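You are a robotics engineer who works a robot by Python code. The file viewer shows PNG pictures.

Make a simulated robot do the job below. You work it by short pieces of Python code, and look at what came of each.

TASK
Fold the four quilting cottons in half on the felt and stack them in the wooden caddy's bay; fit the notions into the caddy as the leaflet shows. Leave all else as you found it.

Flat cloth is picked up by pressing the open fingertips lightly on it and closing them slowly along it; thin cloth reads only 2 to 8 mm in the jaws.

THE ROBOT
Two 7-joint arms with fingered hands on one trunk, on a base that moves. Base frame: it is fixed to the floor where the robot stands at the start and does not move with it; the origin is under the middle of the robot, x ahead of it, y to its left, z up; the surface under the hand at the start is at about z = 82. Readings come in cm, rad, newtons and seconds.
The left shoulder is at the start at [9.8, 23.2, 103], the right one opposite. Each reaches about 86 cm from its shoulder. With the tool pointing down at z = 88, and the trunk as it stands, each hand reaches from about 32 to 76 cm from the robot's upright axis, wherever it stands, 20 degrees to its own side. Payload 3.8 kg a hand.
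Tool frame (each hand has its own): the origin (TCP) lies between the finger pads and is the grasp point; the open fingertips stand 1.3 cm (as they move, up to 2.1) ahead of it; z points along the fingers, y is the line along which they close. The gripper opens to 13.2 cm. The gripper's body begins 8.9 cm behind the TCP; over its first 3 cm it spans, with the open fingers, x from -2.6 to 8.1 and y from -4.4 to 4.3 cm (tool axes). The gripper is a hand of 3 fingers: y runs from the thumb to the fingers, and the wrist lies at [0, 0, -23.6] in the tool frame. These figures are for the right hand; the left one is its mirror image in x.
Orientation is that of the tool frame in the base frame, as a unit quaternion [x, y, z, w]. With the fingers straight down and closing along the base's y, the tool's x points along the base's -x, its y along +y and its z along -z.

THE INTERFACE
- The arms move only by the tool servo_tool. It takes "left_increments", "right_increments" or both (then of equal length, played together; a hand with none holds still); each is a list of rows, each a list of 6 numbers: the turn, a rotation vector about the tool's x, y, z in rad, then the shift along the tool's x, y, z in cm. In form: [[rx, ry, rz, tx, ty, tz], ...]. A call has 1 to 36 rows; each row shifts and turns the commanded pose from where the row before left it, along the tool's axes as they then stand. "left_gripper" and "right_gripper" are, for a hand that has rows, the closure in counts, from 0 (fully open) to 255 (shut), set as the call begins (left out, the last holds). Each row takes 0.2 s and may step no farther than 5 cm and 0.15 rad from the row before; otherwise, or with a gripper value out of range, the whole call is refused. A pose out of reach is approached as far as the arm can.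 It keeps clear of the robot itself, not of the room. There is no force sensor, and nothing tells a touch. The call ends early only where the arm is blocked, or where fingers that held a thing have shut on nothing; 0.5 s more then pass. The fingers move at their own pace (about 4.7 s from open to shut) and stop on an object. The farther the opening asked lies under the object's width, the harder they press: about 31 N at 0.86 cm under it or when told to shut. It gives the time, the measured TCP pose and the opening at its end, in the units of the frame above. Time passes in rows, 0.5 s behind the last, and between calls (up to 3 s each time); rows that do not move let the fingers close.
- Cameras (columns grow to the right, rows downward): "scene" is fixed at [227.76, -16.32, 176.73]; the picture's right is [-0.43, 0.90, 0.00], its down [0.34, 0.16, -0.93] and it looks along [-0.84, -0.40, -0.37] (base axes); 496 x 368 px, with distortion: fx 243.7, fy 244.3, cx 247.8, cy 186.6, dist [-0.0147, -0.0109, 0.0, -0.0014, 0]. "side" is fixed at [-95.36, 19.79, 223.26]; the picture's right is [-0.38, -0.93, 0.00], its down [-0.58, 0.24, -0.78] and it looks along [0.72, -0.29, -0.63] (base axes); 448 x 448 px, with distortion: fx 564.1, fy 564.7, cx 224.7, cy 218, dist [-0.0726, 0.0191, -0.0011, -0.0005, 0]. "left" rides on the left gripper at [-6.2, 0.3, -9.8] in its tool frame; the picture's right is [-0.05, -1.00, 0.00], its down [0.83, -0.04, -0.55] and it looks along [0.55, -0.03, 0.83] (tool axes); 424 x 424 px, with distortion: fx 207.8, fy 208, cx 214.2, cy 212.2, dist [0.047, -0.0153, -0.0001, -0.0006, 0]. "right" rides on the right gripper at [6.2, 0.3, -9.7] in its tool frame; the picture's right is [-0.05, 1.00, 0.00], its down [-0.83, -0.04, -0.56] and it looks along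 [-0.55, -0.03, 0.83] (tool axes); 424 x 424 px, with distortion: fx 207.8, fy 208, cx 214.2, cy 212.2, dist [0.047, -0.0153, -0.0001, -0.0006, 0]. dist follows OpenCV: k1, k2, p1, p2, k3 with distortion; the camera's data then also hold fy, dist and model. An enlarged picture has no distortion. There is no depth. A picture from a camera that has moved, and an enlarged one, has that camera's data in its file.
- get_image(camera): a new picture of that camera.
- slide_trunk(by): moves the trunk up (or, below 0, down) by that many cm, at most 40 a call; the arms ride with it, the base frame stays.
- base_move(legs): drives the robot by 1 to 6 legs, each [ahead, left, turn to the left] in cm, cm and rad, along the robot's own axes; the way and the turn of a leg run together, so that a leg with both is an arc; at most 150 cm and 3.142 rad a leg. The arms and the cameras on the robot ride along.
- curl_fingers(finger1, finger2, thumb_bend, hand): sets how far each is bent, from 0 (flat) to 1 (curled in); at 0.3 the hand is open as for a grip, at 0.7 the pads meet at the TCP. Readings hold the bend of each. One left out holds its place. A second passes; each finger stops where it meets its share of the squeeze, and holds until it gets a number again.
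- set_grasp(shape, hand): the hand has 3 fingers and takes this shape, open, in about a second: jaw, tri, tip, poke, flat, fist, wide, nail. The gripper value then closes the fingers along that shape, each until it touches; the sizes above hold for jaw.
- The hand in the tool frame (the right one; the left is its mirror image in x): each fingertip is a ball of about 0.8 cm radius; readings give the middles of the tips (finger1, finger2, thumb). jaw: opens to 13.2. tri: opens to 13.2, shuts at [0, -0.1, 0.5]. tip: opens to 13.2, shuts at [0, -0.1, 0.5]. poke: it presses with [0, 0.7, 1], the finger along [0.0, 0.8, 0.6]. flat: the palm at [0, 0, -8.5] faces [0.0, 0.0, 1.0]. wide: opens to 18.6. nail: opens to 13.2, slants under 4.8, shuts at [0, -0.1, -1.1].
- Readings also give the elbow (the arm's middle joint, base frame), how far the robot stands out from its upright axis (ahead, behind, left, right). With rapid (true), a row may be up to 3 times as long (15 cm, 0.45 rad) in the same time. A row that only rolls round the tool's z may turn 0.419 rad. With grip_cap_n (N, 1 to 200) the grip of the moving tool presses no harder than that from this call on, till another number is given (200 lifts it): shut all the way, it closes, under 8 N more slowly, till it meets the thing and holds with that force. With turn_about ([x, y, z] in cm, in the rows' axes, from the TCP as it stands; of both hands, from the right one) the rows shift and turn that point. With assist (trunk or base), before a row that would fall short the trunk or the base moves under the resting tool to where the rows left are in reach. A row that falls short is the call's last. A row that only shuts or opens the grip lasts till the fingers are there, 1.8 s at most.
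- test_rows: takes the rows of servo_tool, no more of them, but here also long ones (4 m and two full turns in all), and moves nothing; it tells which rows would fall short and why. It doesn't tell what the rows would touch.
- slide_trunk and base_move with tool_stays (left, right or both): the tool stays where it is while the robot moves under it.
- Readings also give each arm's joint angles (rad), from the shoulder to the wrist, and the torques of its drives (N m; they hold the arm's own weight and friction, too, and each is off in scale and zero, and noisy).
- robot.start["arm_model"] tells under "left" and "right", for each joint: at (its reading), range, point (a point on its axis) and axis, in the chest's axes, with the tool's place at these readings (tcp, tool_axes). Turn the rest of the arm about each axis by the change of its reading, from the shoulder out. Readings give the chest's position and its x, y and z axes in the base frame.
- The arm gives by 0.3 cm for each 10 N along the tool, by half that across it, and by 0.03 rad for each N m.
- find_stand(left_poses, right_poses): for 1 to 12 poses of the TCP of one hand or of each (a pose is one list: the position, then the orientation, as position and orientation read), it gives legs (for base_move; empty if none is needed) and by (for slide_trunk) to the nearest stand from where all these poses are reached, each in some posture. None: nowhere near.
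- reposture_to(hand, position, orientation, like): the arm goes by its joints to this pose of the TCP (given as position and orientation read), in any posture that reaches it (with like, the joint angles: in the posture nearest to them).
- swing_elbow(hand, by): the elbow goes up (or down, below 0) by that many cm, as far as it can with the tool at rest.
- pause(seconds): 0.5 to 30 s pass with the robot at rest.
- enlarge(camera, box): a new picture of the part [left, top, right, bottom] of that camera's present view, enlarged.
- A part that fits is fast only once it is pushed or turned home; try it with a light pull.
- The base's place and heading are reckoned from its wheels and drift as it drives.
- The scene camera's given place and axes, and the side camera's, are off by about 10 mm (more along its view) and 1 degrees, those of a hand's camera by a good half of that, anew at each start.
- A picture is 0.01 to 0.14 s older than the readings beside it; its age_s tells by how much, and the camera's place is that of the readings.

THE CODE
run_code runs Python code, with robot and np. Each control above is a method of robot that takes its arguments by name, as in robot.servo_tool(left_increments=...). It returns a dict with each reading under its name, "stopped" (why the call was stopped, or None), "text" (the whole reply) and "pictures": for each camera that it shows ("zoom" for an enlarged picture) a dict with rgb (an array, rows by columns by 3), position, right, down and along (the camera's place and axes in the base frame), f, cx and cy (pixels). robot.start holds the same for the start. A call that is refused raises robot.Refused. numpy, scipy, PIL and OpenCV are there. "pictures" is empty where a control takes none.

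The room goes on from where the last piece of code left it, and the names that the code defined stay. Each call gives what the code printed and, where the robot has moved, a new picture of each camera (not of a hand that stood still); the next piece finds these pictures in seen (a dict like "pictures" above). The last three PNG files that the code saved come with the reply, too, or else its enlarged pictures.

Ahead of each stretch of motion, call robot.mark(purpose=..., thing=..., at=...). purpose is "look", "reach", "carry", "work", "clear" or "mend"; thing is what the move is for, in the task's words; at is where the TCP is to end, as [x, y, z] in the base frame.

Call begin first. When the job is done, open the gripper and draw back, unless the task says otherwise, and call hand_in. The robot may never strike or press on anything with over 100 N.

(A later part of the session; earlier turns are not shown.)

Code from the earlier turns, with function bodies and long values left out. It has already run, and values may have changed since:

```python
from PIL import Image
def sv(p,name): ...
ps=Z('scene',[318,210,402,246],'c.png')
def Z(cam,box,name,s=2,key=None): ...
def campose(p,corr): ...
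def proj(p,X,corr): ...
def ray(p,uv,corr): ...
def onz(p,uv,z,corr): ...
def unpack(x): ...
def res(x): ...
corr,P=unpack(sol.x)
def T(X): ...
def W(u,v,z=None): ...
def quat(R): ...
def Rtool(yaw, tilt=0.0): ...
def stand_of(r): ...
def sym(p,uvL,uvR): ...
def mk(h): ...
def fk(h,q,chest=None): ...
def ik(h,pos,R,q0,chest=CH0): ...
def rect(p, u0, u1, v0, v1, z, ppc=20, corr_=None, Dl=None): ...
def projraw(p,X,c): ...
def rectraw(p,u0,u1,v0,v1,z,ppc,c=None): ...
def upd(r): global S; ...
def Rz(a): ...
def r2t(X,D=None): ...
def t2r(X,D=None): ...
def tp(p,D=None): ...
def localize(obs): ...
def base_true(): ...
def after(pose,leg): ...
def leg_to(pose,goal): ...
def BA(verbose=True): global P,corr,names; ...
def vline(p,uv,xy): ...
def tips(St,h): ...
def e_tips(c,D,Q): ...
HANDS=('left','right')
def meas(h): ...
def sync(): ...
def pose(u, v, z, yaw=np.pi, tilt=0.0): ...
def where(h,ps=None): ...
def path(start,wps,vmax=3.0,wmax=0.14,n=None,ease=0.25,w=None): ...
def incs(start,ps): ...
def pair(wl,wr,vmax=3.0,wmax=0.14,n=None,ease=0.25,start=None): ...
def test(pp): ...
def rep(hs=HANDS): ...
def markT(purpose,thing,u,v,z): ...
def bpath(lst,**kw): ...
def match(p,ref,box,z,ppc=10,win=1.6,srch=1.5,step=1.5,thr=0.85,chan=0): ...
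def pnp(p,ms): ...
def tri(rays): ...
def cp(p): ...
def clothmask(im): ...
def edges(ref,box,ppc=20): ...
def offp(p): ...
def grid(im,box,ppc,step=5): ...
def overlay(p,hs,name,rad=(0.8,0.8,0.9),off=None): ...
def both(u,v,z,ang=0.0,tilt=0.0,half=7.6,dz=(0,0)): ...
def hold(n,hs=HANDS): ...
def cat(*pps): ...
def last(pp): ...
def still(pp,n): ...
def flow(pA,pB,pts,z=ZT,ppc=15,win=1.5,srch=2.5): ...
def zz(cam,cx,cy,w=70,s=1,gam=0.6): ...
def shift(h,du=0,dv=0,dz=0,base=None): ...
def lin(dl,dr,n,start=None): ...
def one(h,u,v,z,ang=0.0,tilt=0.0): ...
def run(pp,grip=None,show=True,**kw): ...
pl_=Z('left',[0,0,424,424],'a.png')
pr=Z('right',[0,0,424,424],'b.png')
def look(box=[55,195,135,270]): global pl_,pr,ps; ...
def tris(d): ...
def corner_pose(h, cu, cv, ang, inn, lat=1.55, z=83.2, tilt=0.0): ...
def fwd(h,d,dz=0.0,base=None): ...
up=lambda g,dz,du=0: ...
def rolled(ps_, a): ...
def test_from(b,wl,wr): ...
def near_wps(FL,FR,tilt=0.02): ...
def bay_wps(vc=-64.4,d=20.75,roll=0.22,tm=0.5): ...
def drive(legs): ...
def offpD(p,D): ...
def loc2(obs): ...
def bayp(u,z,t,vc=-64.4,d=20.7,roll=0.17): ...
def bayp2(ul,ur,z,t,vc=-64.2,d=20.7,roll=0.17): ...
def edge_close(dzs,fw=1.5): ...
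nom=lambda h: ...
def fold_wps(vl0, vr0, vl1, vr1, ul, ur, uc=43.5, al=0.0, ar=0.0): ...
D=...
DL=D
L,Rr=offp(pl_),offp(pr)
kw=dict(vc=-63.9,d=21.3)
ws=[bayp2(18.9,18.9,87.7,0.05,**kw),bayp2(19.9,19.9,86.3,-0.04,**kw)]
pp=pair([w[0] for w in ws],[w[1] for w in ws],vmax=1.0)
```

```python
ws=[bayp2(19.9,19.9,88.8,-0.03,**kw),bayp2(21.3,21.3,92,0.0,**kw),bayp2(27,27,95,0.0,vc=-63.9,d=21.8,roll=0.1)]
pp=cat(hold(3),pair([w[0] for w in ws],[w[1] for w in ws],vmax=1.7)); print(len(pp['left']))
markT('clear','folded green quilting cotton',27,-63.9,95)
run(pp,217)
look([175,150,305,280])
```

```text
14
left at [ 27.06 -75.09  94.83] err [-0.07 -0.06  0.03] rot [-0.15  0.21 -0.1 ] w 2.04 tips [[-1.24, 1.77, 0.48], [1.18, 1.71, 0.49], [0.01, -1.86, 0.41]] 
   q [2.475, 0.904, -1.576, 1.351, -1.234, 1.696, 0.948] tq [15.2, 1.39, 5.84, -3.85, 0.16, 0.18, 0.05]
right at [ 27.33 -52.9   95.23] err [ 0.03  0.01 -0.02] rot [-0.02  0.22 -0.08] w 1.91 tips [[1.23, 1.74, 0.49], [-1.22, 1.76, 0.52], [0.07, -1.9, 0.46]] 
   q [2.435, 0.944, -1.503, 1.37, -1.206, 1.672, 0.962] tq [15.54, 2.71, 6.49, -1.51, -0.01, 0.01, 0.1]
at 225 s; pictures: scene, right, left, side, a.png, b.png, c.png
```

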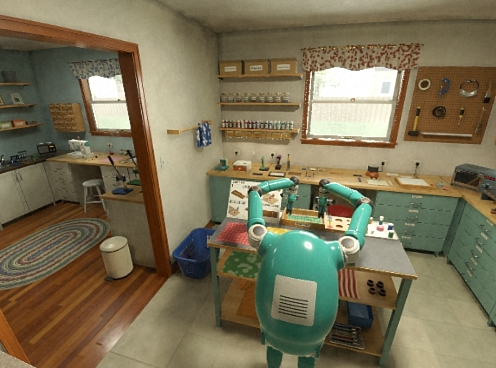

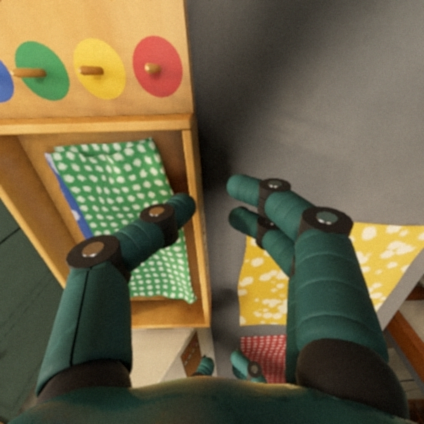

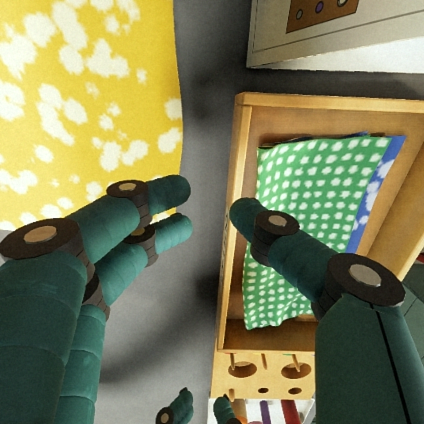

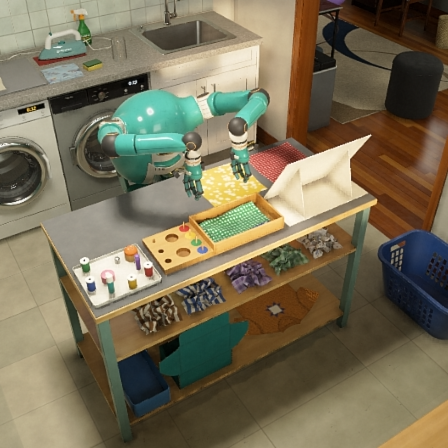

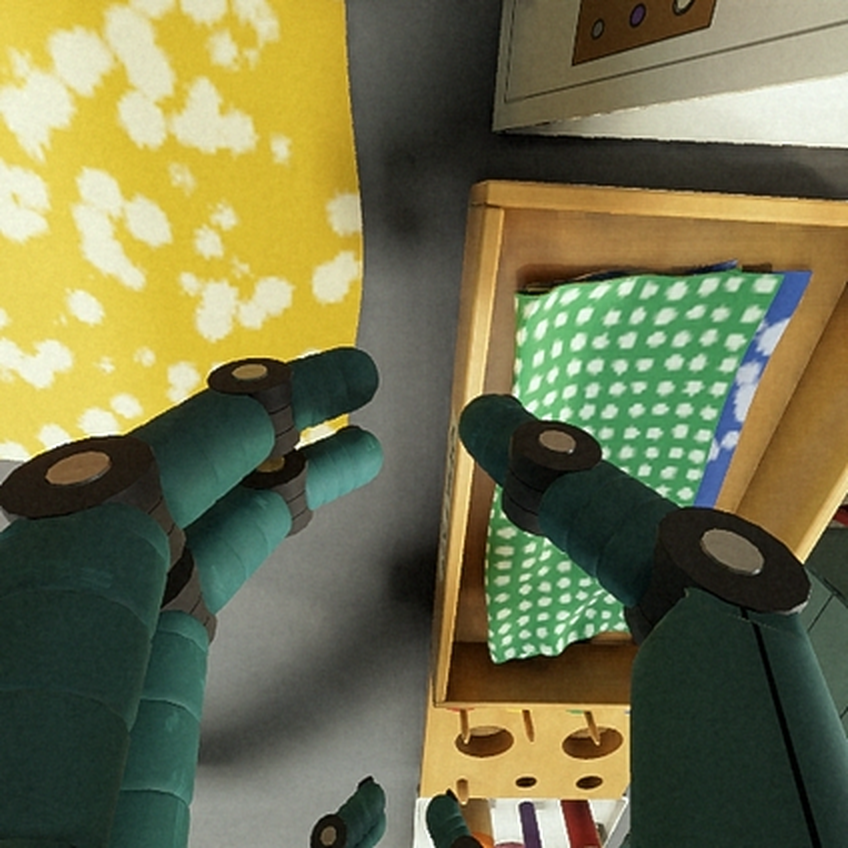

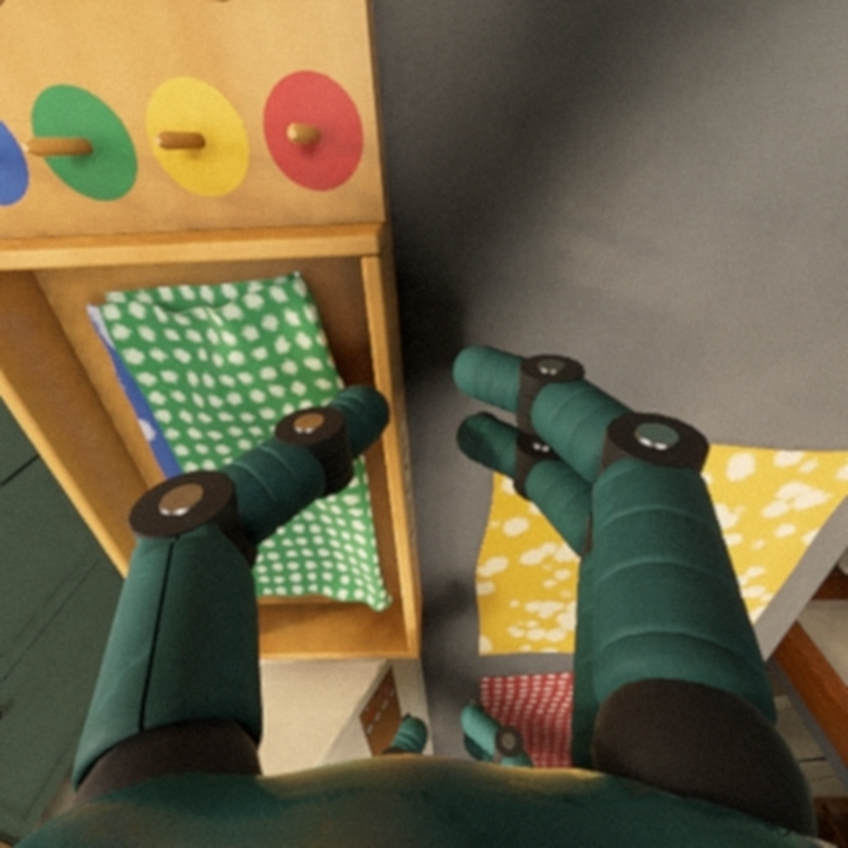

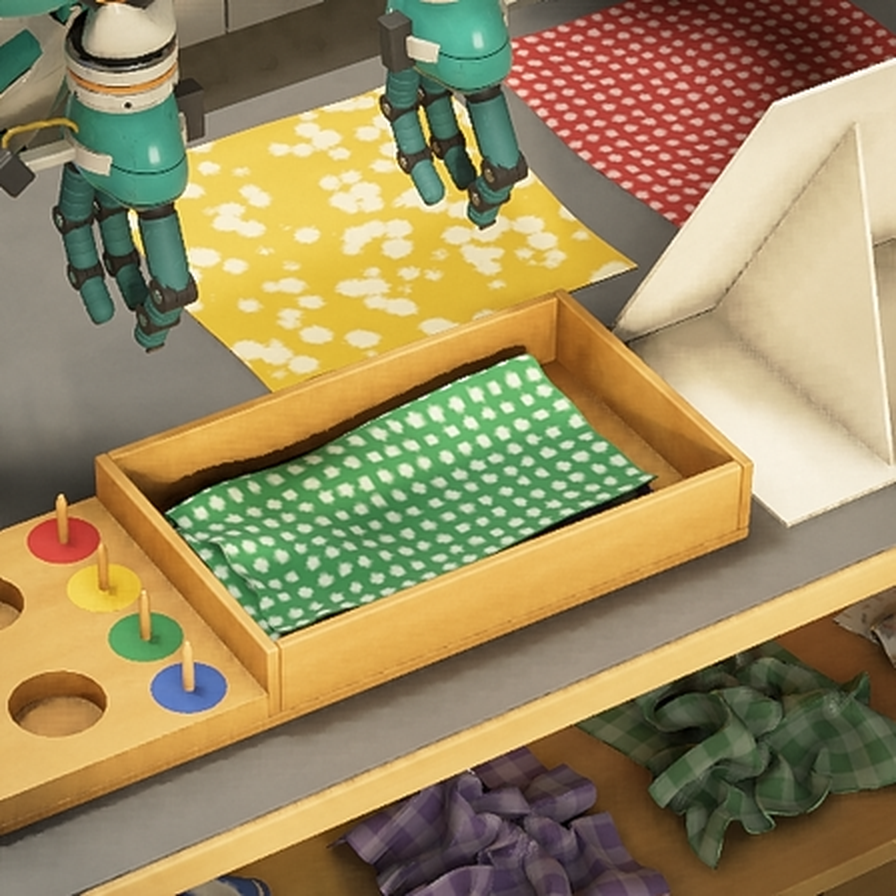

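```python
L,Rr=offp(pl_),offp(pr)
o=tris(dict(cl=dict(l=(516,294),s=(531,353),r=(390,609)),cr=dict(r=(299,271),s=(166,513),l=(493,662)),tl=dict(l=(784,275),s=(656,478)),btl=dict(l=(812,271),s=(651,491))))
for uv in [(400,402),(300,455),(470,374)]:
    for z in (84.5,85.5,86.5):
        X=onz(ps,uv,z,corr); print(uv,T(X),proj(L,X,corr).round(),proj(Rr,X,corr).round())
p,im=zz('left',320,150,150); Image.fromarray(im).resize((848,848),Image.LANCZOS).save('a.png')
p,im=zz('right',105,165,130); Image.fromarray(im).resize((848,848),Image.LANCZOS).save('b.png')
```

```text
cl [ 22.65 -76.72  85.66] [0.27, 0.28, 0.13]
cr [ 20.99 -51.07  85.34] [0.23, 0.2, 0.07]
tl [ 10.28 -77.45  84.16] [0.06, 0.06]
btl [  9.41 -77.17  84.13] [0.65, 0.65]
(400, 402) [ 23.66 -68.51  84.5 ] [476. 442.] [393. 523.]
(400, 402) [ 22.57 -67.81  85.5 ] [497. 463.] [374. 527.]
(400, 402) [ 21.47 -67.1   86.5 ] [520. 486.] [355. 532.]
(300, 455) [ 22.46 -60.94  84.5 ] [484. 548.] [361. 436.]
(300, 455) [ 21.37 -60.29  85.5 ] [503. 568.] [338. 438.]
(300, 455) [ 20.28 -59.65  86.5 ] [523. 589.] [313. 440.]
(470, 374) [ 23.78 -73.48  84.5 ] [482. 352.] [401. 568.]
(470, 374) [ 22.68 -72.74  85.5 ] [507. 375.] [384. 574.]
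(470, 374) [ 21.59 -72.    86.5 ] [532. 399.] [366. 579.]
at 225 s; pictures: a.png, b.png
```

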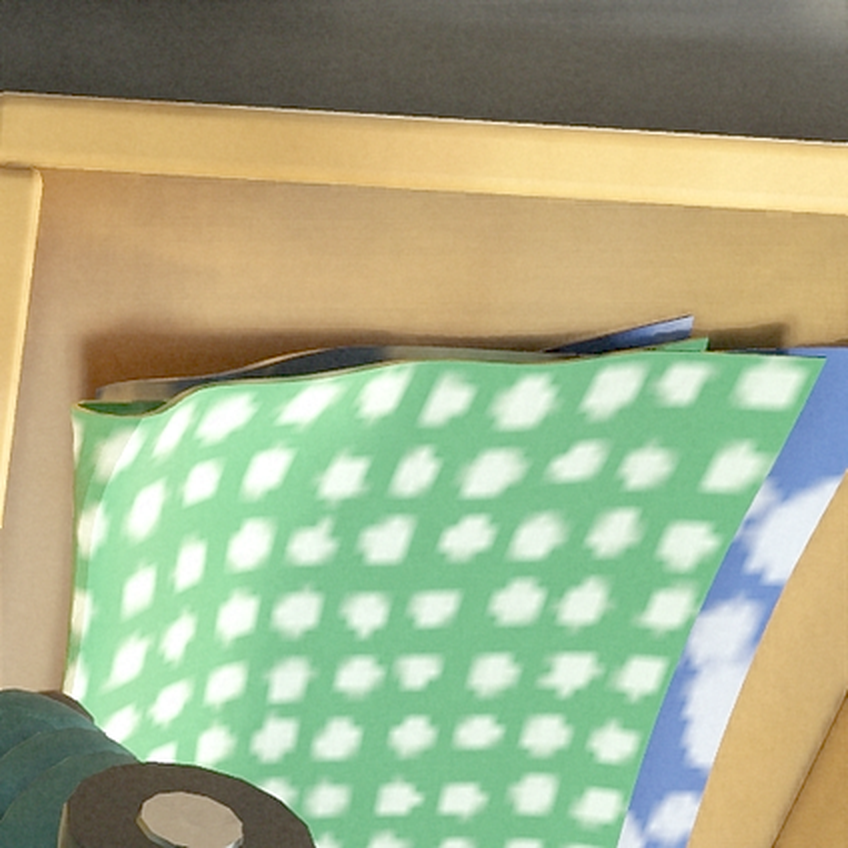

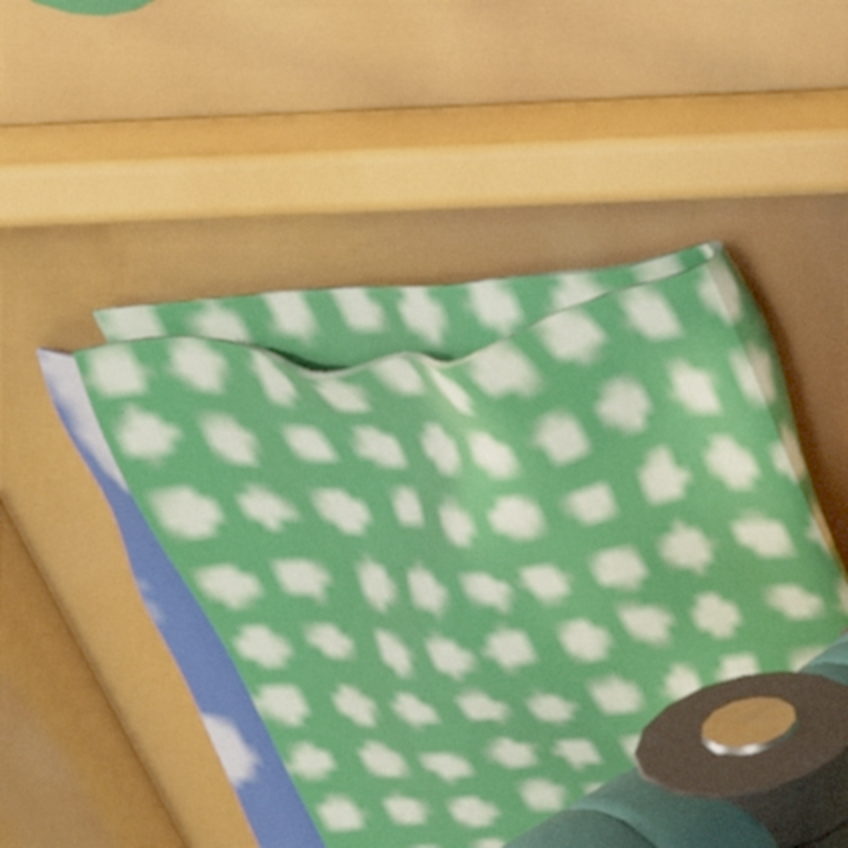

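```python
wl,wr=near_wps((57.24,-65.35),(56.62,-91.38)); print(test_from((90,-75),wl,wr))
markT('reach','yellow quilting cotton',55.3,-78.3,88)
r=drive([leg_to(base_true(),(90.1,-75.2,-np.pi))]); sync()
gl=corner_pose('left',56.62,-91.38,-0.02,1.65,lat=1.55,z=88.0,tilt=0.017)
gr=corner_pose('right',57.24,-65.35,-0.02,1.65,lat=1.55,z=88.0,tilt=0.017)
pp=pair([up(gl,4,-8),gl],[up(gr,4,-8),gr],vmax=3.2); t=test(pp); print(len(pp['left']),t)
assert 'every row' in t
run(pp,187)
look([175,140,280,235])
```

```text
every row is in reach
None None (np.float64(90.17500193780413), np.float64(-74.8241236307223), np.float64(-3.1438043233025508))
left at [ 32.23 -86.05  94.8 ] err [-0.11 -0.41  0.  ] rot [-0.05  0.11 -0.02] w 2.04 tips [[-1.24, 1.77, 0.48], [1.18, 1.71, 0.49], [0.01, -1.86, 0.41]] 
   q [2.475, 0.902, -1.576, 1.349, -1.234, 1.698, 0.946] tq [15.83, 2.2, 5.77, -3.43, 0.04, 0.05, 0.1]
right at [ 32.63 -63.89  95.25] err [-0.09 -0.39  0.  ] rot [0.08 0.15 0.1 ] w 1.91 tips [[1.23, 1.74, 0.49], [-1.22, 1.76, 0.52], [0.07, -1.9, 0.46]] 
   q [2.435, 0.944, -1.503, 1.37, -1.206, 1.672, 0.962] tq [15.1, 2.85, 6.41, -1.29, 0.08, 0.04, 0.15]
11 every row is in reach
left fingertips at the last pose, as now bent (base frame): [[116.0, -66.0, 87.3], [115.4, -63.7, 87.3], [112.1, -65.7, 87.5]]
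right fingertips at the last pose, as now bent (base frame): [[110.4, -41.0, 87.6], [110.9, -43.3, 87.7], [107.1, -43.0, 87.9]]
left at [ 55.11 -90.03  87.83] err [-0.04  0.01  0.03] rot [-0.28  0.05  0.11] w 3.58 tips [[-1.23, 2.46, 0.53], [1.19, 2.5, 0.49], [0.0, -2.67, 0.33]] 
   q [2.459, 1.374, -1.527, 2.436, -1.215, 1.412, 1.531] tq [8.96, -0.71, 4.87, -3.86, 0.21, 0.13, 0.03]
right at [ 55.9  -66.77  88.16] err [ 0.04  0.01 -0.09] rot [-0.14  0.13  0.01] w 3.48 tips [[1.25, 2.63, 0.65], [-1.29, 2.56, 0.54], [0.04, -2.69, 0.39]] 
   q [2.473, 1.096, -1.477, 2.339, -1.197, 1.391, 1.752] tq [10.67, 1.22, 5.56, -2.02, 0.13, 0.04, 0.03]
at 230 s; pictures: scene, right, left, side, a.png, b.png, c.png
```

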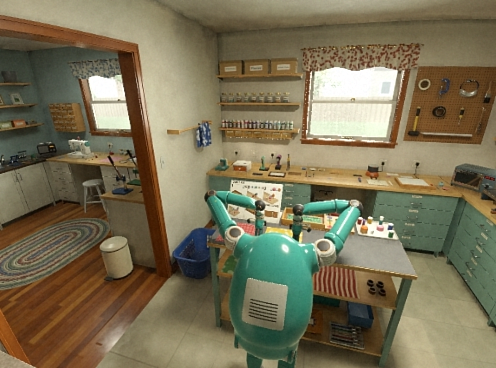

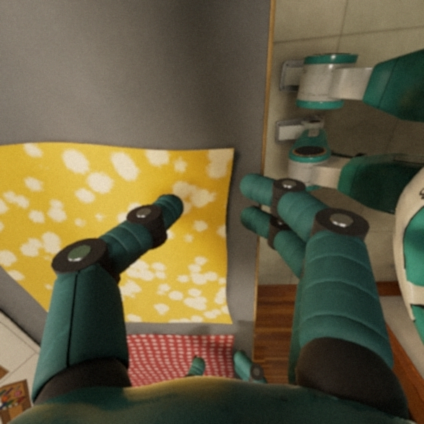

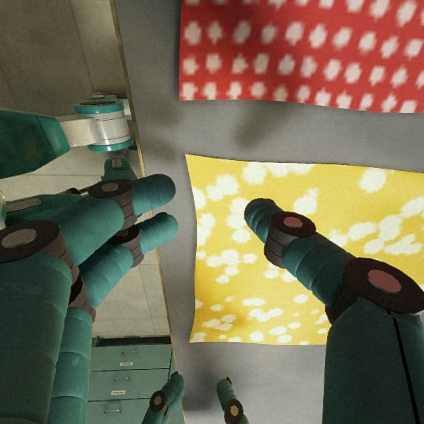

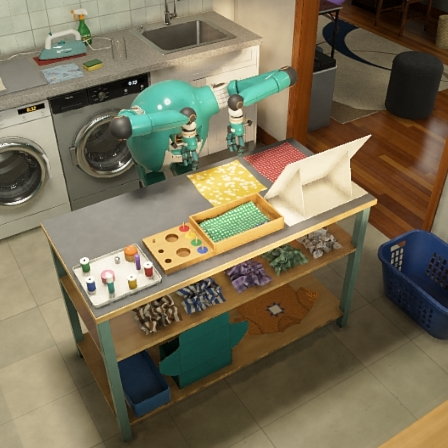

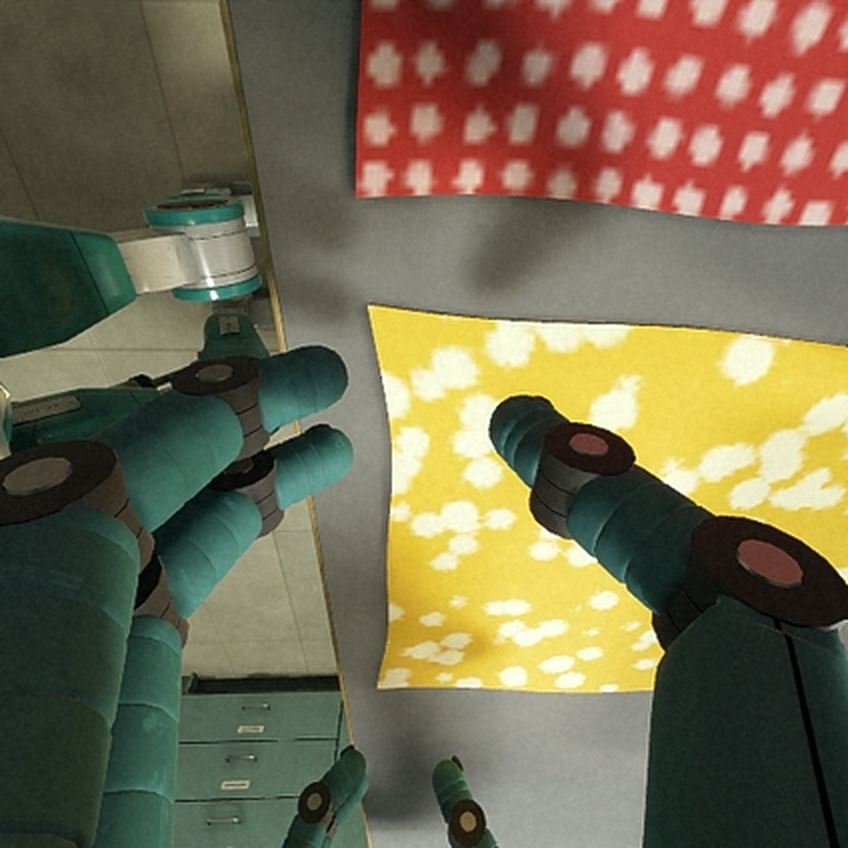

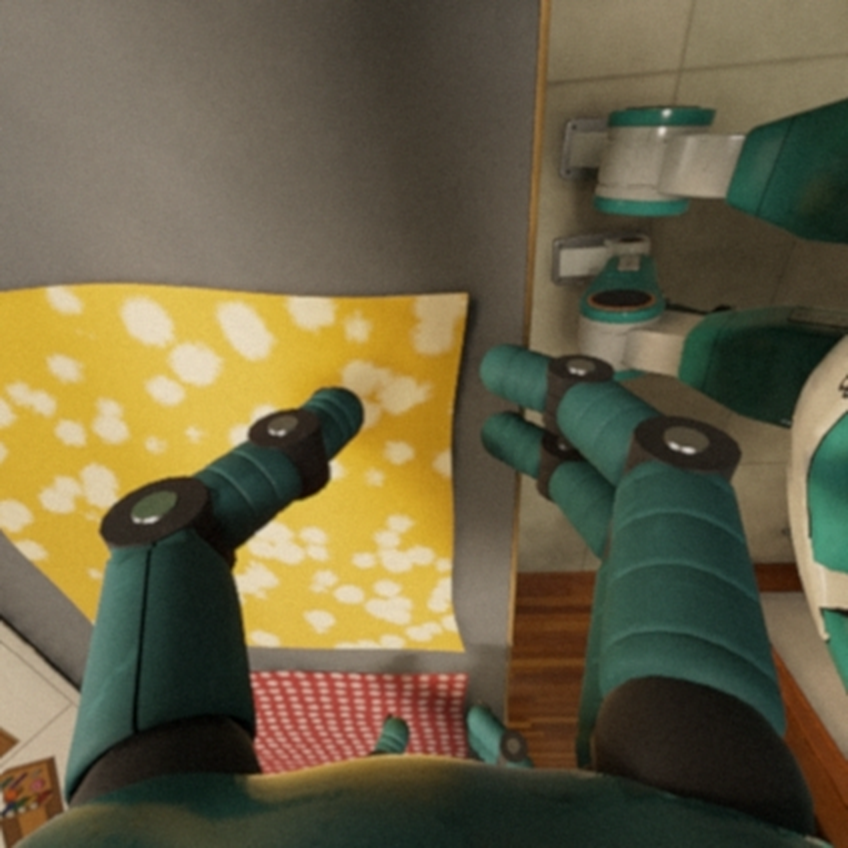

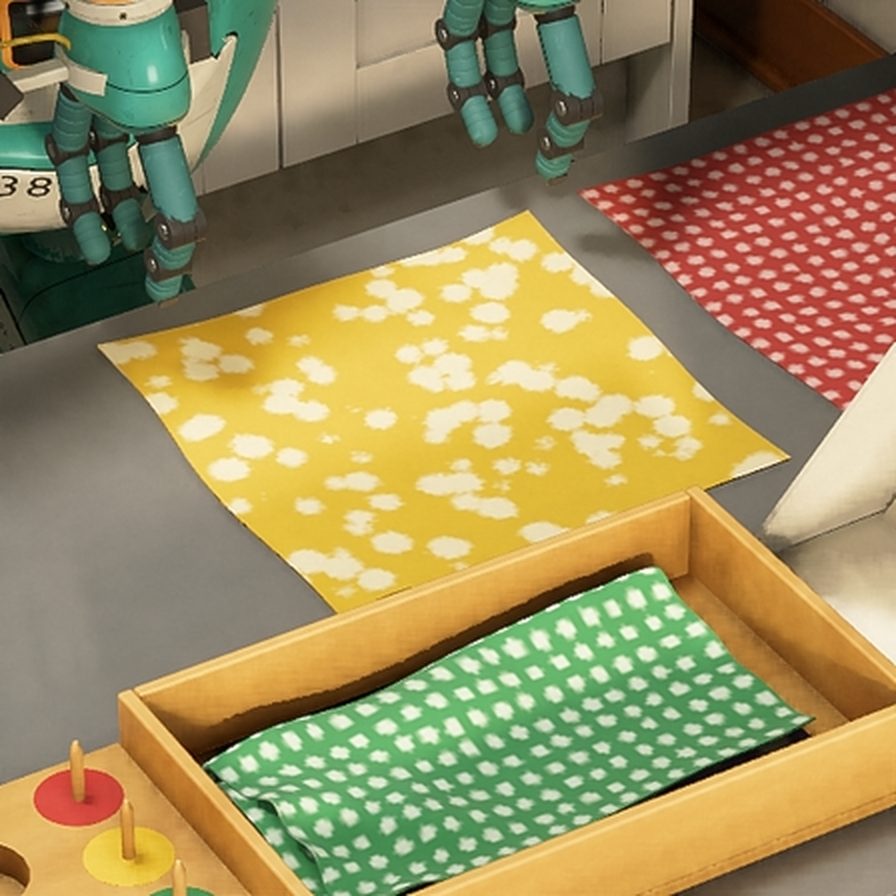

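```python
D=loc2([(pr,dict(yFL=(468,293),yFR=(465,652),rFL=(467,675))),(pl_,dict(yFR=(367,305),yFL=(377,688),rFL=(356,196)))])
print(D-DL); DL=D; print(base_true()); rep()
L,Rr=offp(pl_),offp(pr)
o=tris(dict(FR=dict(l=(367,305),s=(528,210),r=(465,652)),FL=dict(r=(468,293),s=(98,345),l=(377,688))))
for uv in [(367,305),(377,350),(387,410),(390,470),(450,316),(520,321)]: print('l',uv,T(onz(L,uv,82.12,corr)))
for uv in [(468,293),(462,350),(453,410),(451,470),(400,295),(330,296),(260,292)]: print('r',uv,T(onz(Rr,uv,82.12,corr)))
print(T(onz(ps,(790,458),82.12,corr)))
```

```text
res [ 0.8 -2.1  4.6 -0.4  2.9 -0.3 -1.9 -0.8  2.5 -4.6  4.3 -0.1]
[ 0.04 -0.2  -0.    0.  ]
(np.float64(90.11656775087026), np.float64(-75.34090831259252), np.float64(-3.14807226829632))
left at [ 54.98 -90.37  87.83] err [-0.04  0.01  0.03] rot [-0.28  0.05  0.11] w 3.58 tips [[-1.23, 2.46, 0.53], [1.19, 2.5, 0.49], [0.0, -2.67, 0.33]] 
   q [2.459, 1.374, -1.527, 2.436, -1.215, 1.412, 1.531] tq [8.96, -0.71, 4.87, -3.86, 0.21, 0.13, 0.03]
right at [ 55.86 -67.11  88.16] err [ 0.04  0.01 -0.09] rot [-0.14  0.13  0.01] w 3.48 tips [[1.25, 2.63, 0.65], [-1.29, 2.56, 0.54], [0.04, -2.69, 0.39]] 
   q [2.473, 1.096, -1.477, 2.339, -1.197, 1.391, 1.752] tq [10.67, 1.22, 5.56, -2.02, 0.13, 0.04, 0.03]
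FR [ 56.43 -91.35  82.18] [0.12, 0.04, 0.15]
FL [ 57.27 -65.35  82.31] [0.08, 0.06, 0.12]
l (367, 305) [ 56.55 -91.36  82.12]
l (377, 350) [ 56.28 -89.68  82.12]
l (387, 410) [ 56.   -87.09  82.12]
l (390, 470) [ 55.97 -83.99  82.12]
l (450, 316) [ 53.64 -90.99  82.12]
l (520, 321) [ 51.12 -90.83  82.12]
r (468, 293) [ 57.2  -65.42  82.12]
r (462, 350) [ 56.89 -67.78  82.12]
r (453, 410) [ 56.38 -70.7   82.12]
r (451, 470) [ 56.11 -74.25  82.12]
r (400, 295) [ 54.56 -65.31  82.12]
r (330, 296) [ 51.82 -65.15  82.12]
r (260, 292) [ 49.1  -64.8   82.12]
[ 30.22 -90.19  82.12]
at 230 s; pictures: none, as the robot has not moved
```

```python
gl=corner_pose('left',56.5,-91.36,0.08,1.65,lat=1.7,z=83.2,tilt=0.017)
gr=corner_pose('right',57.22,-65.38,-0.09,1.65,lat=1.6,z=83.15,tilt=0.017)
pp=pair([gl],[gr],vmax=1.4); print(len(pp['left']))
markT('reach','yellow quilting cotton',55.1,-78.3,83.2)
run(pp)
look([175,140,280,235])
```

```text
5
left at [ 54.9  -90.05  83.22] err [0.03 0.   0.22] rot [-0.23 -0.19 -0.14] w 3.61 tips [[-1.23, 2.46, 0.53], [1.19, 2.5, 0.49], [0.0, -2.67, 0.33]] 
   q [2.358, 1.321, -1.585, 2.463, -1.367, 1.346, 1.691] tq [8.7, -0.4, 4.11, -3.1, -0.11, -0.22, 0.07]
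right at [ 55.81 -66.74  83.51] err [0.08 0.01 0.11] rot [0.08 0.07 0.03] w 3.51 tips [[1.22, 2.49, 0.37], [-1.2, 2.49, 0.51], [0.04, -2.69, 0.39]] 
   q [2.382, 1.072, -1.543, 2.375, -1.339, 1.333, 1.857] tq [9.85, 1.23, 4.79, -0.89, -0.02, -0.13, 0.11]
at 231 s; pictures: scene, right, left, side, a.png, b.png, c.png
```

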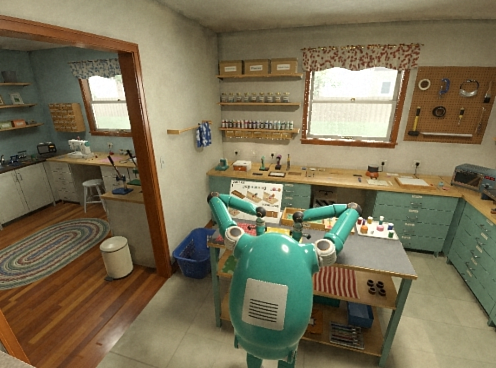

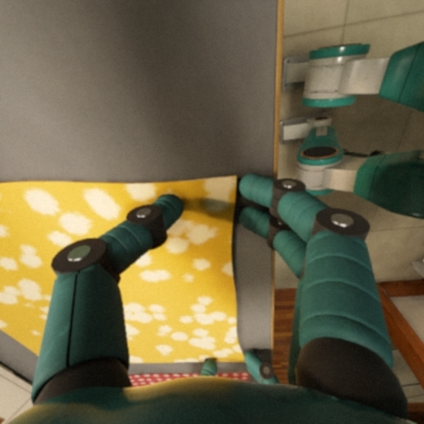

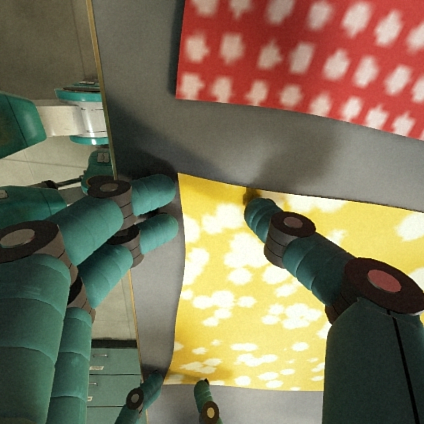

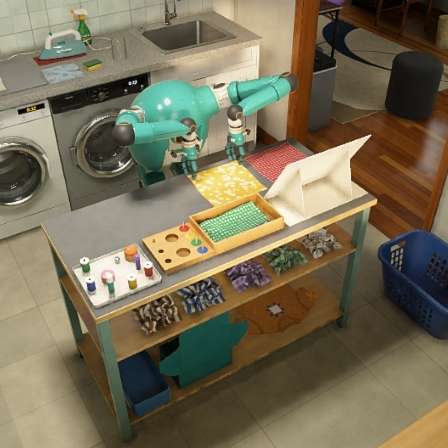

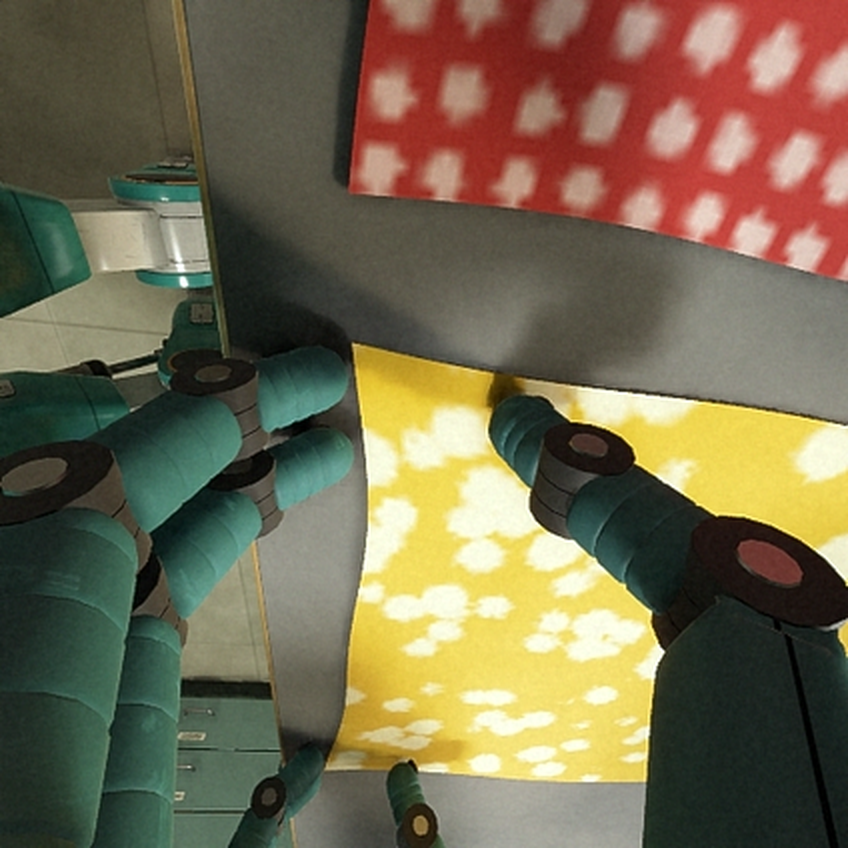

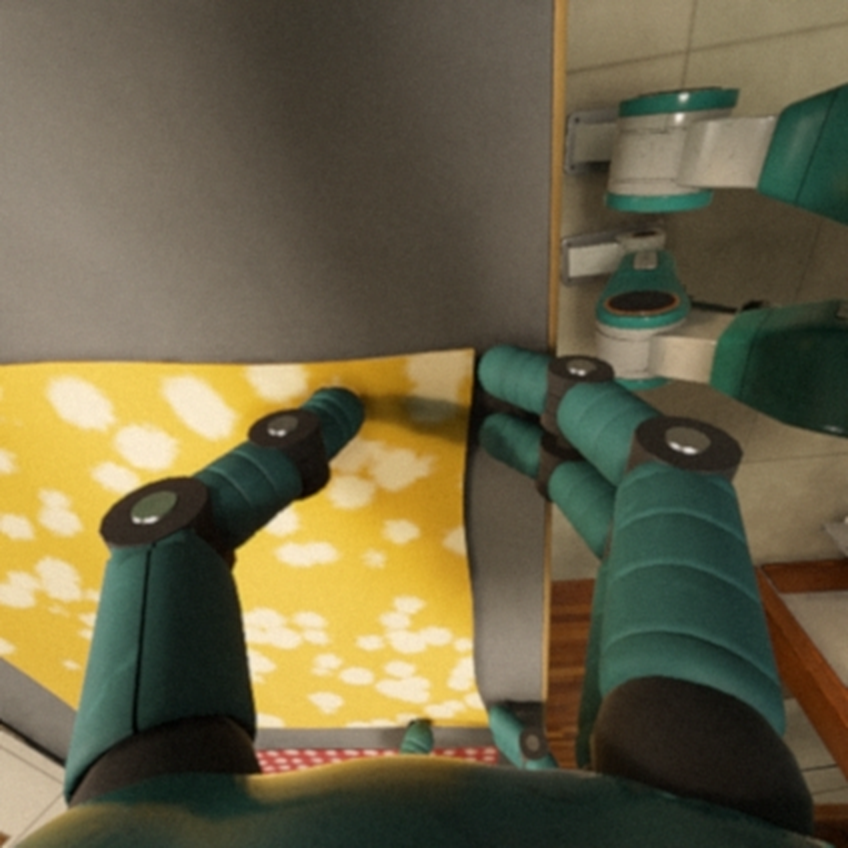

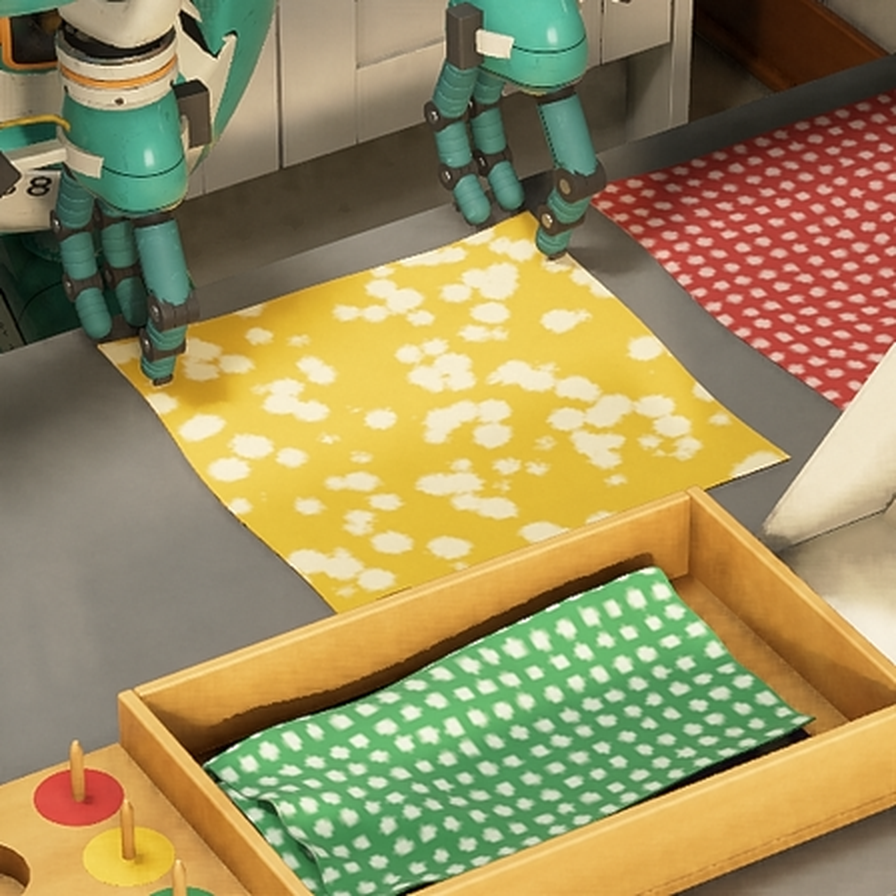

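```python
pp={h:[shift(h,0,{'left':0.2,'right':-0.1}[h]*min(1,(i+1)/3),0,base=fwd(h,1.5*min(1,(i+1)/6),{'left':0,'right':-0.03}[h])) for i in range(8)] for h in HANDS}
run(pp,255)
markT('work','yellow quilting cotton',52.5,-78.3,87.5)
pp=lin((-1.0,0.6,4.2),(-1.0,-0.6,4.2),5)
run(pp)
look([175,140,280,235])
```

```text
left at [ 53.36 -89.93  83.26] err [-0.03  0.03  0.26] rot [-0.26 -0.03 -0.14] w 0.77 tips [[-1.19, 3.0, 0.53], [1.18, 0.86, 0.54], [0.03, -0.79, 0.48]] 
   q [2.346, 1.316, -1.583, 2.414, -1.37, 1.353, 1.649] tq [7.8, 0.3, 3.36, -1.51, 0.29, 0.2, 0.16]
right at [ 54.34 -66.7   83.57] err [0.1  0.01 0.2 ] rot [-0.08  0.06  0.2 ] w 0.0 tips [[1.19, 0.84, 0.51], [-1.2, 0.84, 0.63], [0.01, -0.64, 0.56]] 
   q [2.37, 1.079, -1.543, 2.332, -1.34, 1.342, 1.803] tq [9.28, 2.01, 3.92, -0.87, -0.49, 0.13, 0.16]
left at [ 52.28 -89.34  87.19] err [-0.1   0.01 -0.01] rot [-0.32 -0.12 -0.13] w 0.31 tips [[-1.15, 1.49, 0.18], [1.23, 0.78, 0.44], [0.03, -0.1, 0.24]] 
   q [2.44, 1.312, -1.55, 2.34, -1.244, 1.414, 1.592] tq [10.29, -0.04, 5.21, -2.88, 0.13, 0.05, 0.16]
right at [ 53.23 -67.27  87.6 ] err [-0.01  0.01  0.03] rot [ 0.01 -0.02  0.2 ] w 0.0 tips [[1.24, 0.28, 0.47], [-1.19, 0.47, 0.54], [-0.05, -0.43, 0.32]] 
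   q [2.452, 1.086, -1.503, 2.255, -1.22, 1.401, 1.735] tq [11.47, 2.37, 5.67, -1.56, 0.12, 0.11, 0.1]
at 235 s; pictures: scene, right, left, side, a.png, b.png, c.png
```

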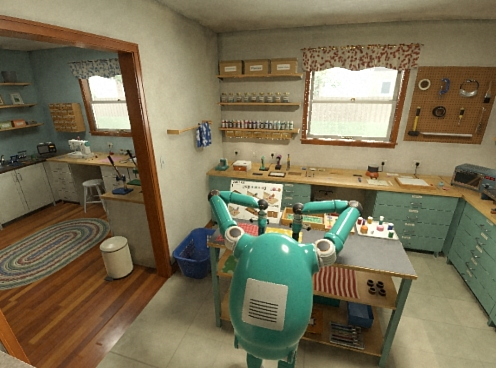

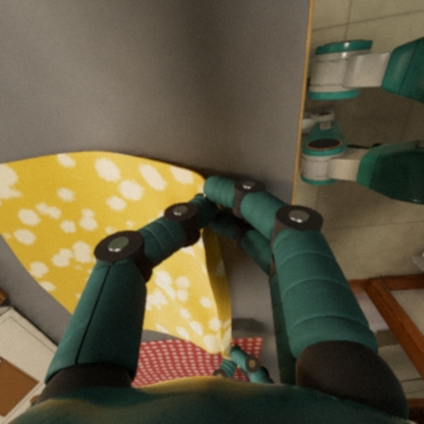

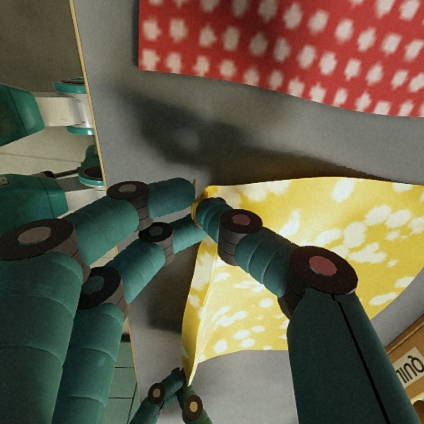

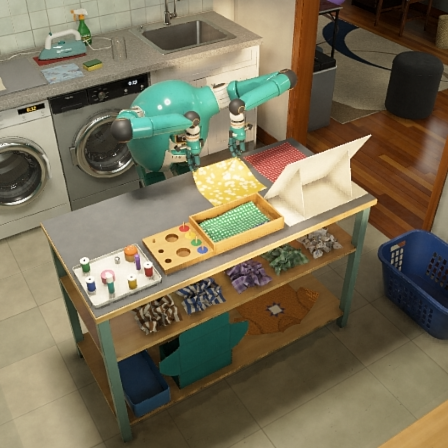

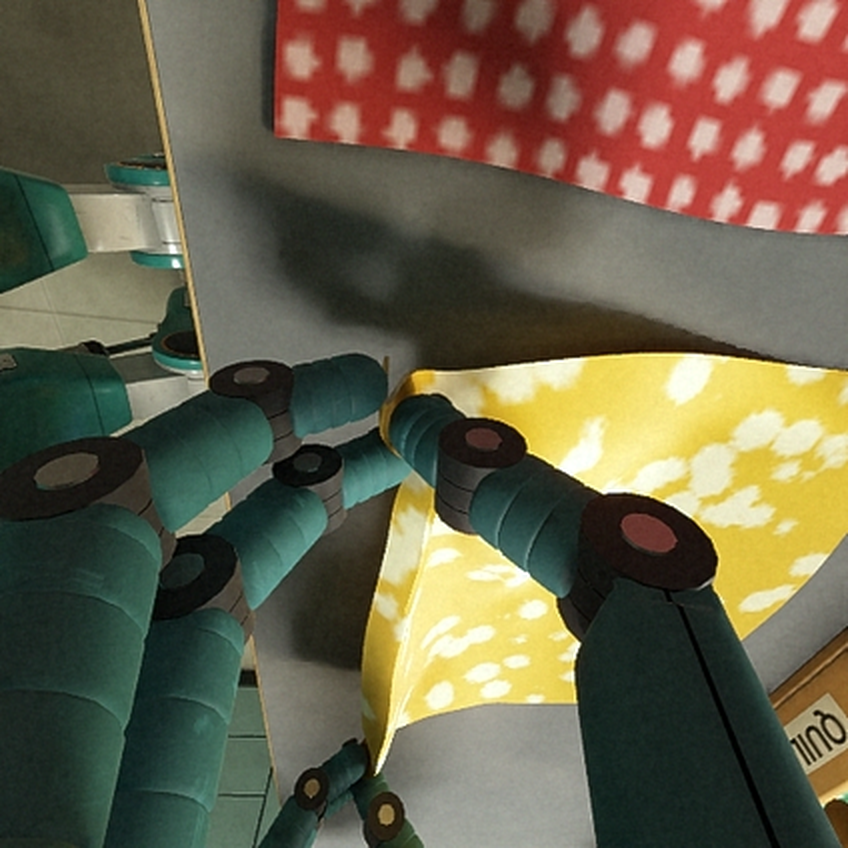

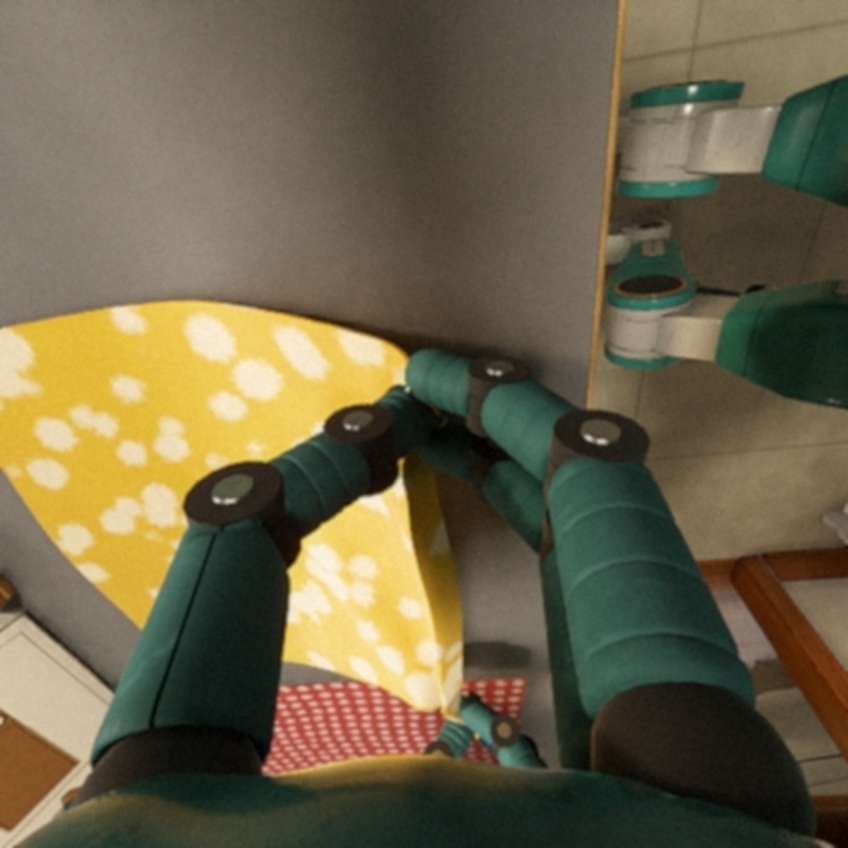

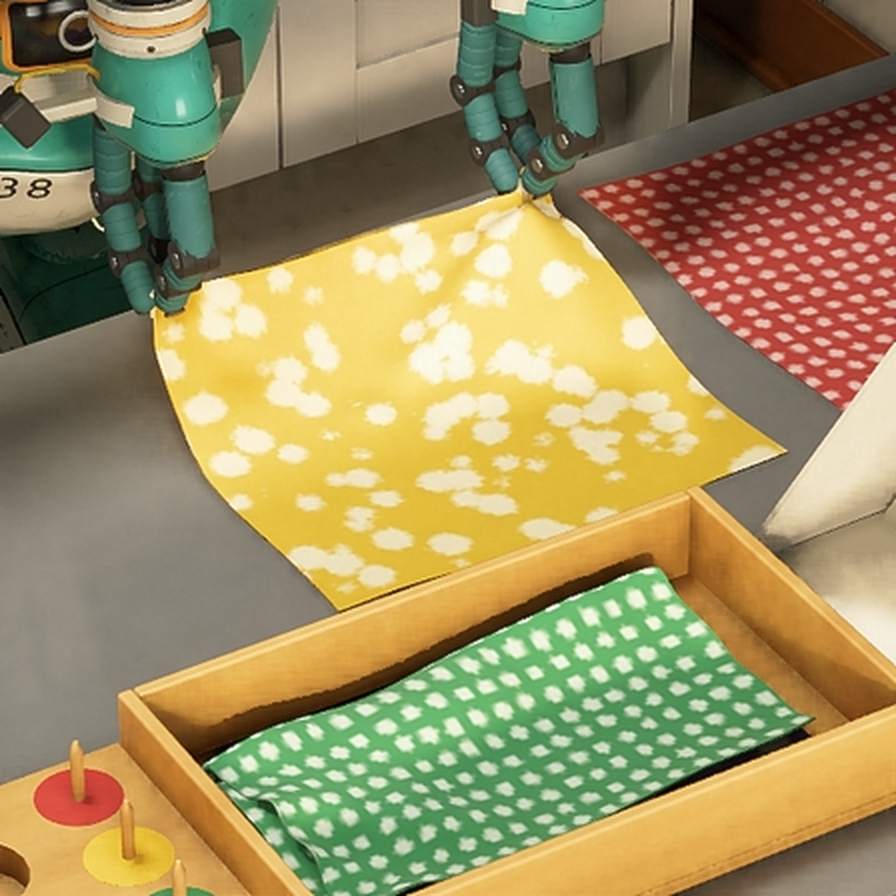

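```python
print(nom('left'),nom('right'),T(onz(ps,(787,452),82.12,corr)),T(onz(ps,(338,610),82.12,corr)))
wl,wr=fold_wps(-89.05,-67.4,-87.95,-66.35,34.6,35.5,uc=44,al=0.08,ar=-0.09)
pp=pair(wl,wr,vmax=1.8); print(len(pp['left']),test(pp))
markT('work','yellow quilting cotton',35,-77.2,84.8)
run(pp)
look([175,140,280,235])
```

```text
[ 52.22 -89.12  87.4 ] [ 52.94 -67.39  87.32] [ 30.73 -90.36  82.12] [ 31.36 -64.39  82.12]
19 every row is in reach
left fingertips at the last pose, as now bent (base frame): [[95.6, -69.0, 84.8], [94.4, -66.8, 84.3], [93.8, -68.2, 84.4]]
right fingertips at the last pose, as now bent (base frame): [[89.5, -45.5, 84.7], [90.2, -47.8, 84.7], [89.1, -46.8, 84.7]]
left at [ 34.71 -88.15  84.56] err [-0.05  0.04 -0.04] rot [0.08 0.16 0.07] w 0.31 tips [[-1.15, 1.49, 0.18], [1.23, 0.78, 0.44], [0.03, -0.1, 0.24]] 
   q [2.244, 0.925, -1.569, 1.318, -1.112, 1.656, 0.864] tq [16.76, 3.06, 6.02, -2.16, 0.36, 0.24, 0.06]
right at [ 35.75 -66.25  85.11] err [-0.05 -0.01  0.06] rot [-0.05 -0.13 -0.1 ] w 0.0 tips [[1.23, 0.26, 0.43], [-1.21, 0.39, 0.41], [-0.05, -0.43, 0.32]] 
   q [2.253, 0.822, -1.532, 1.279, -1.1, 1.677, 0.929] tq [15.99, 3.43, 6.09, -1.12, 0.35, 0.24, 0.06]
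at 239 s; pictures: scene, right, left, side, a.png, b.png, c.png
```

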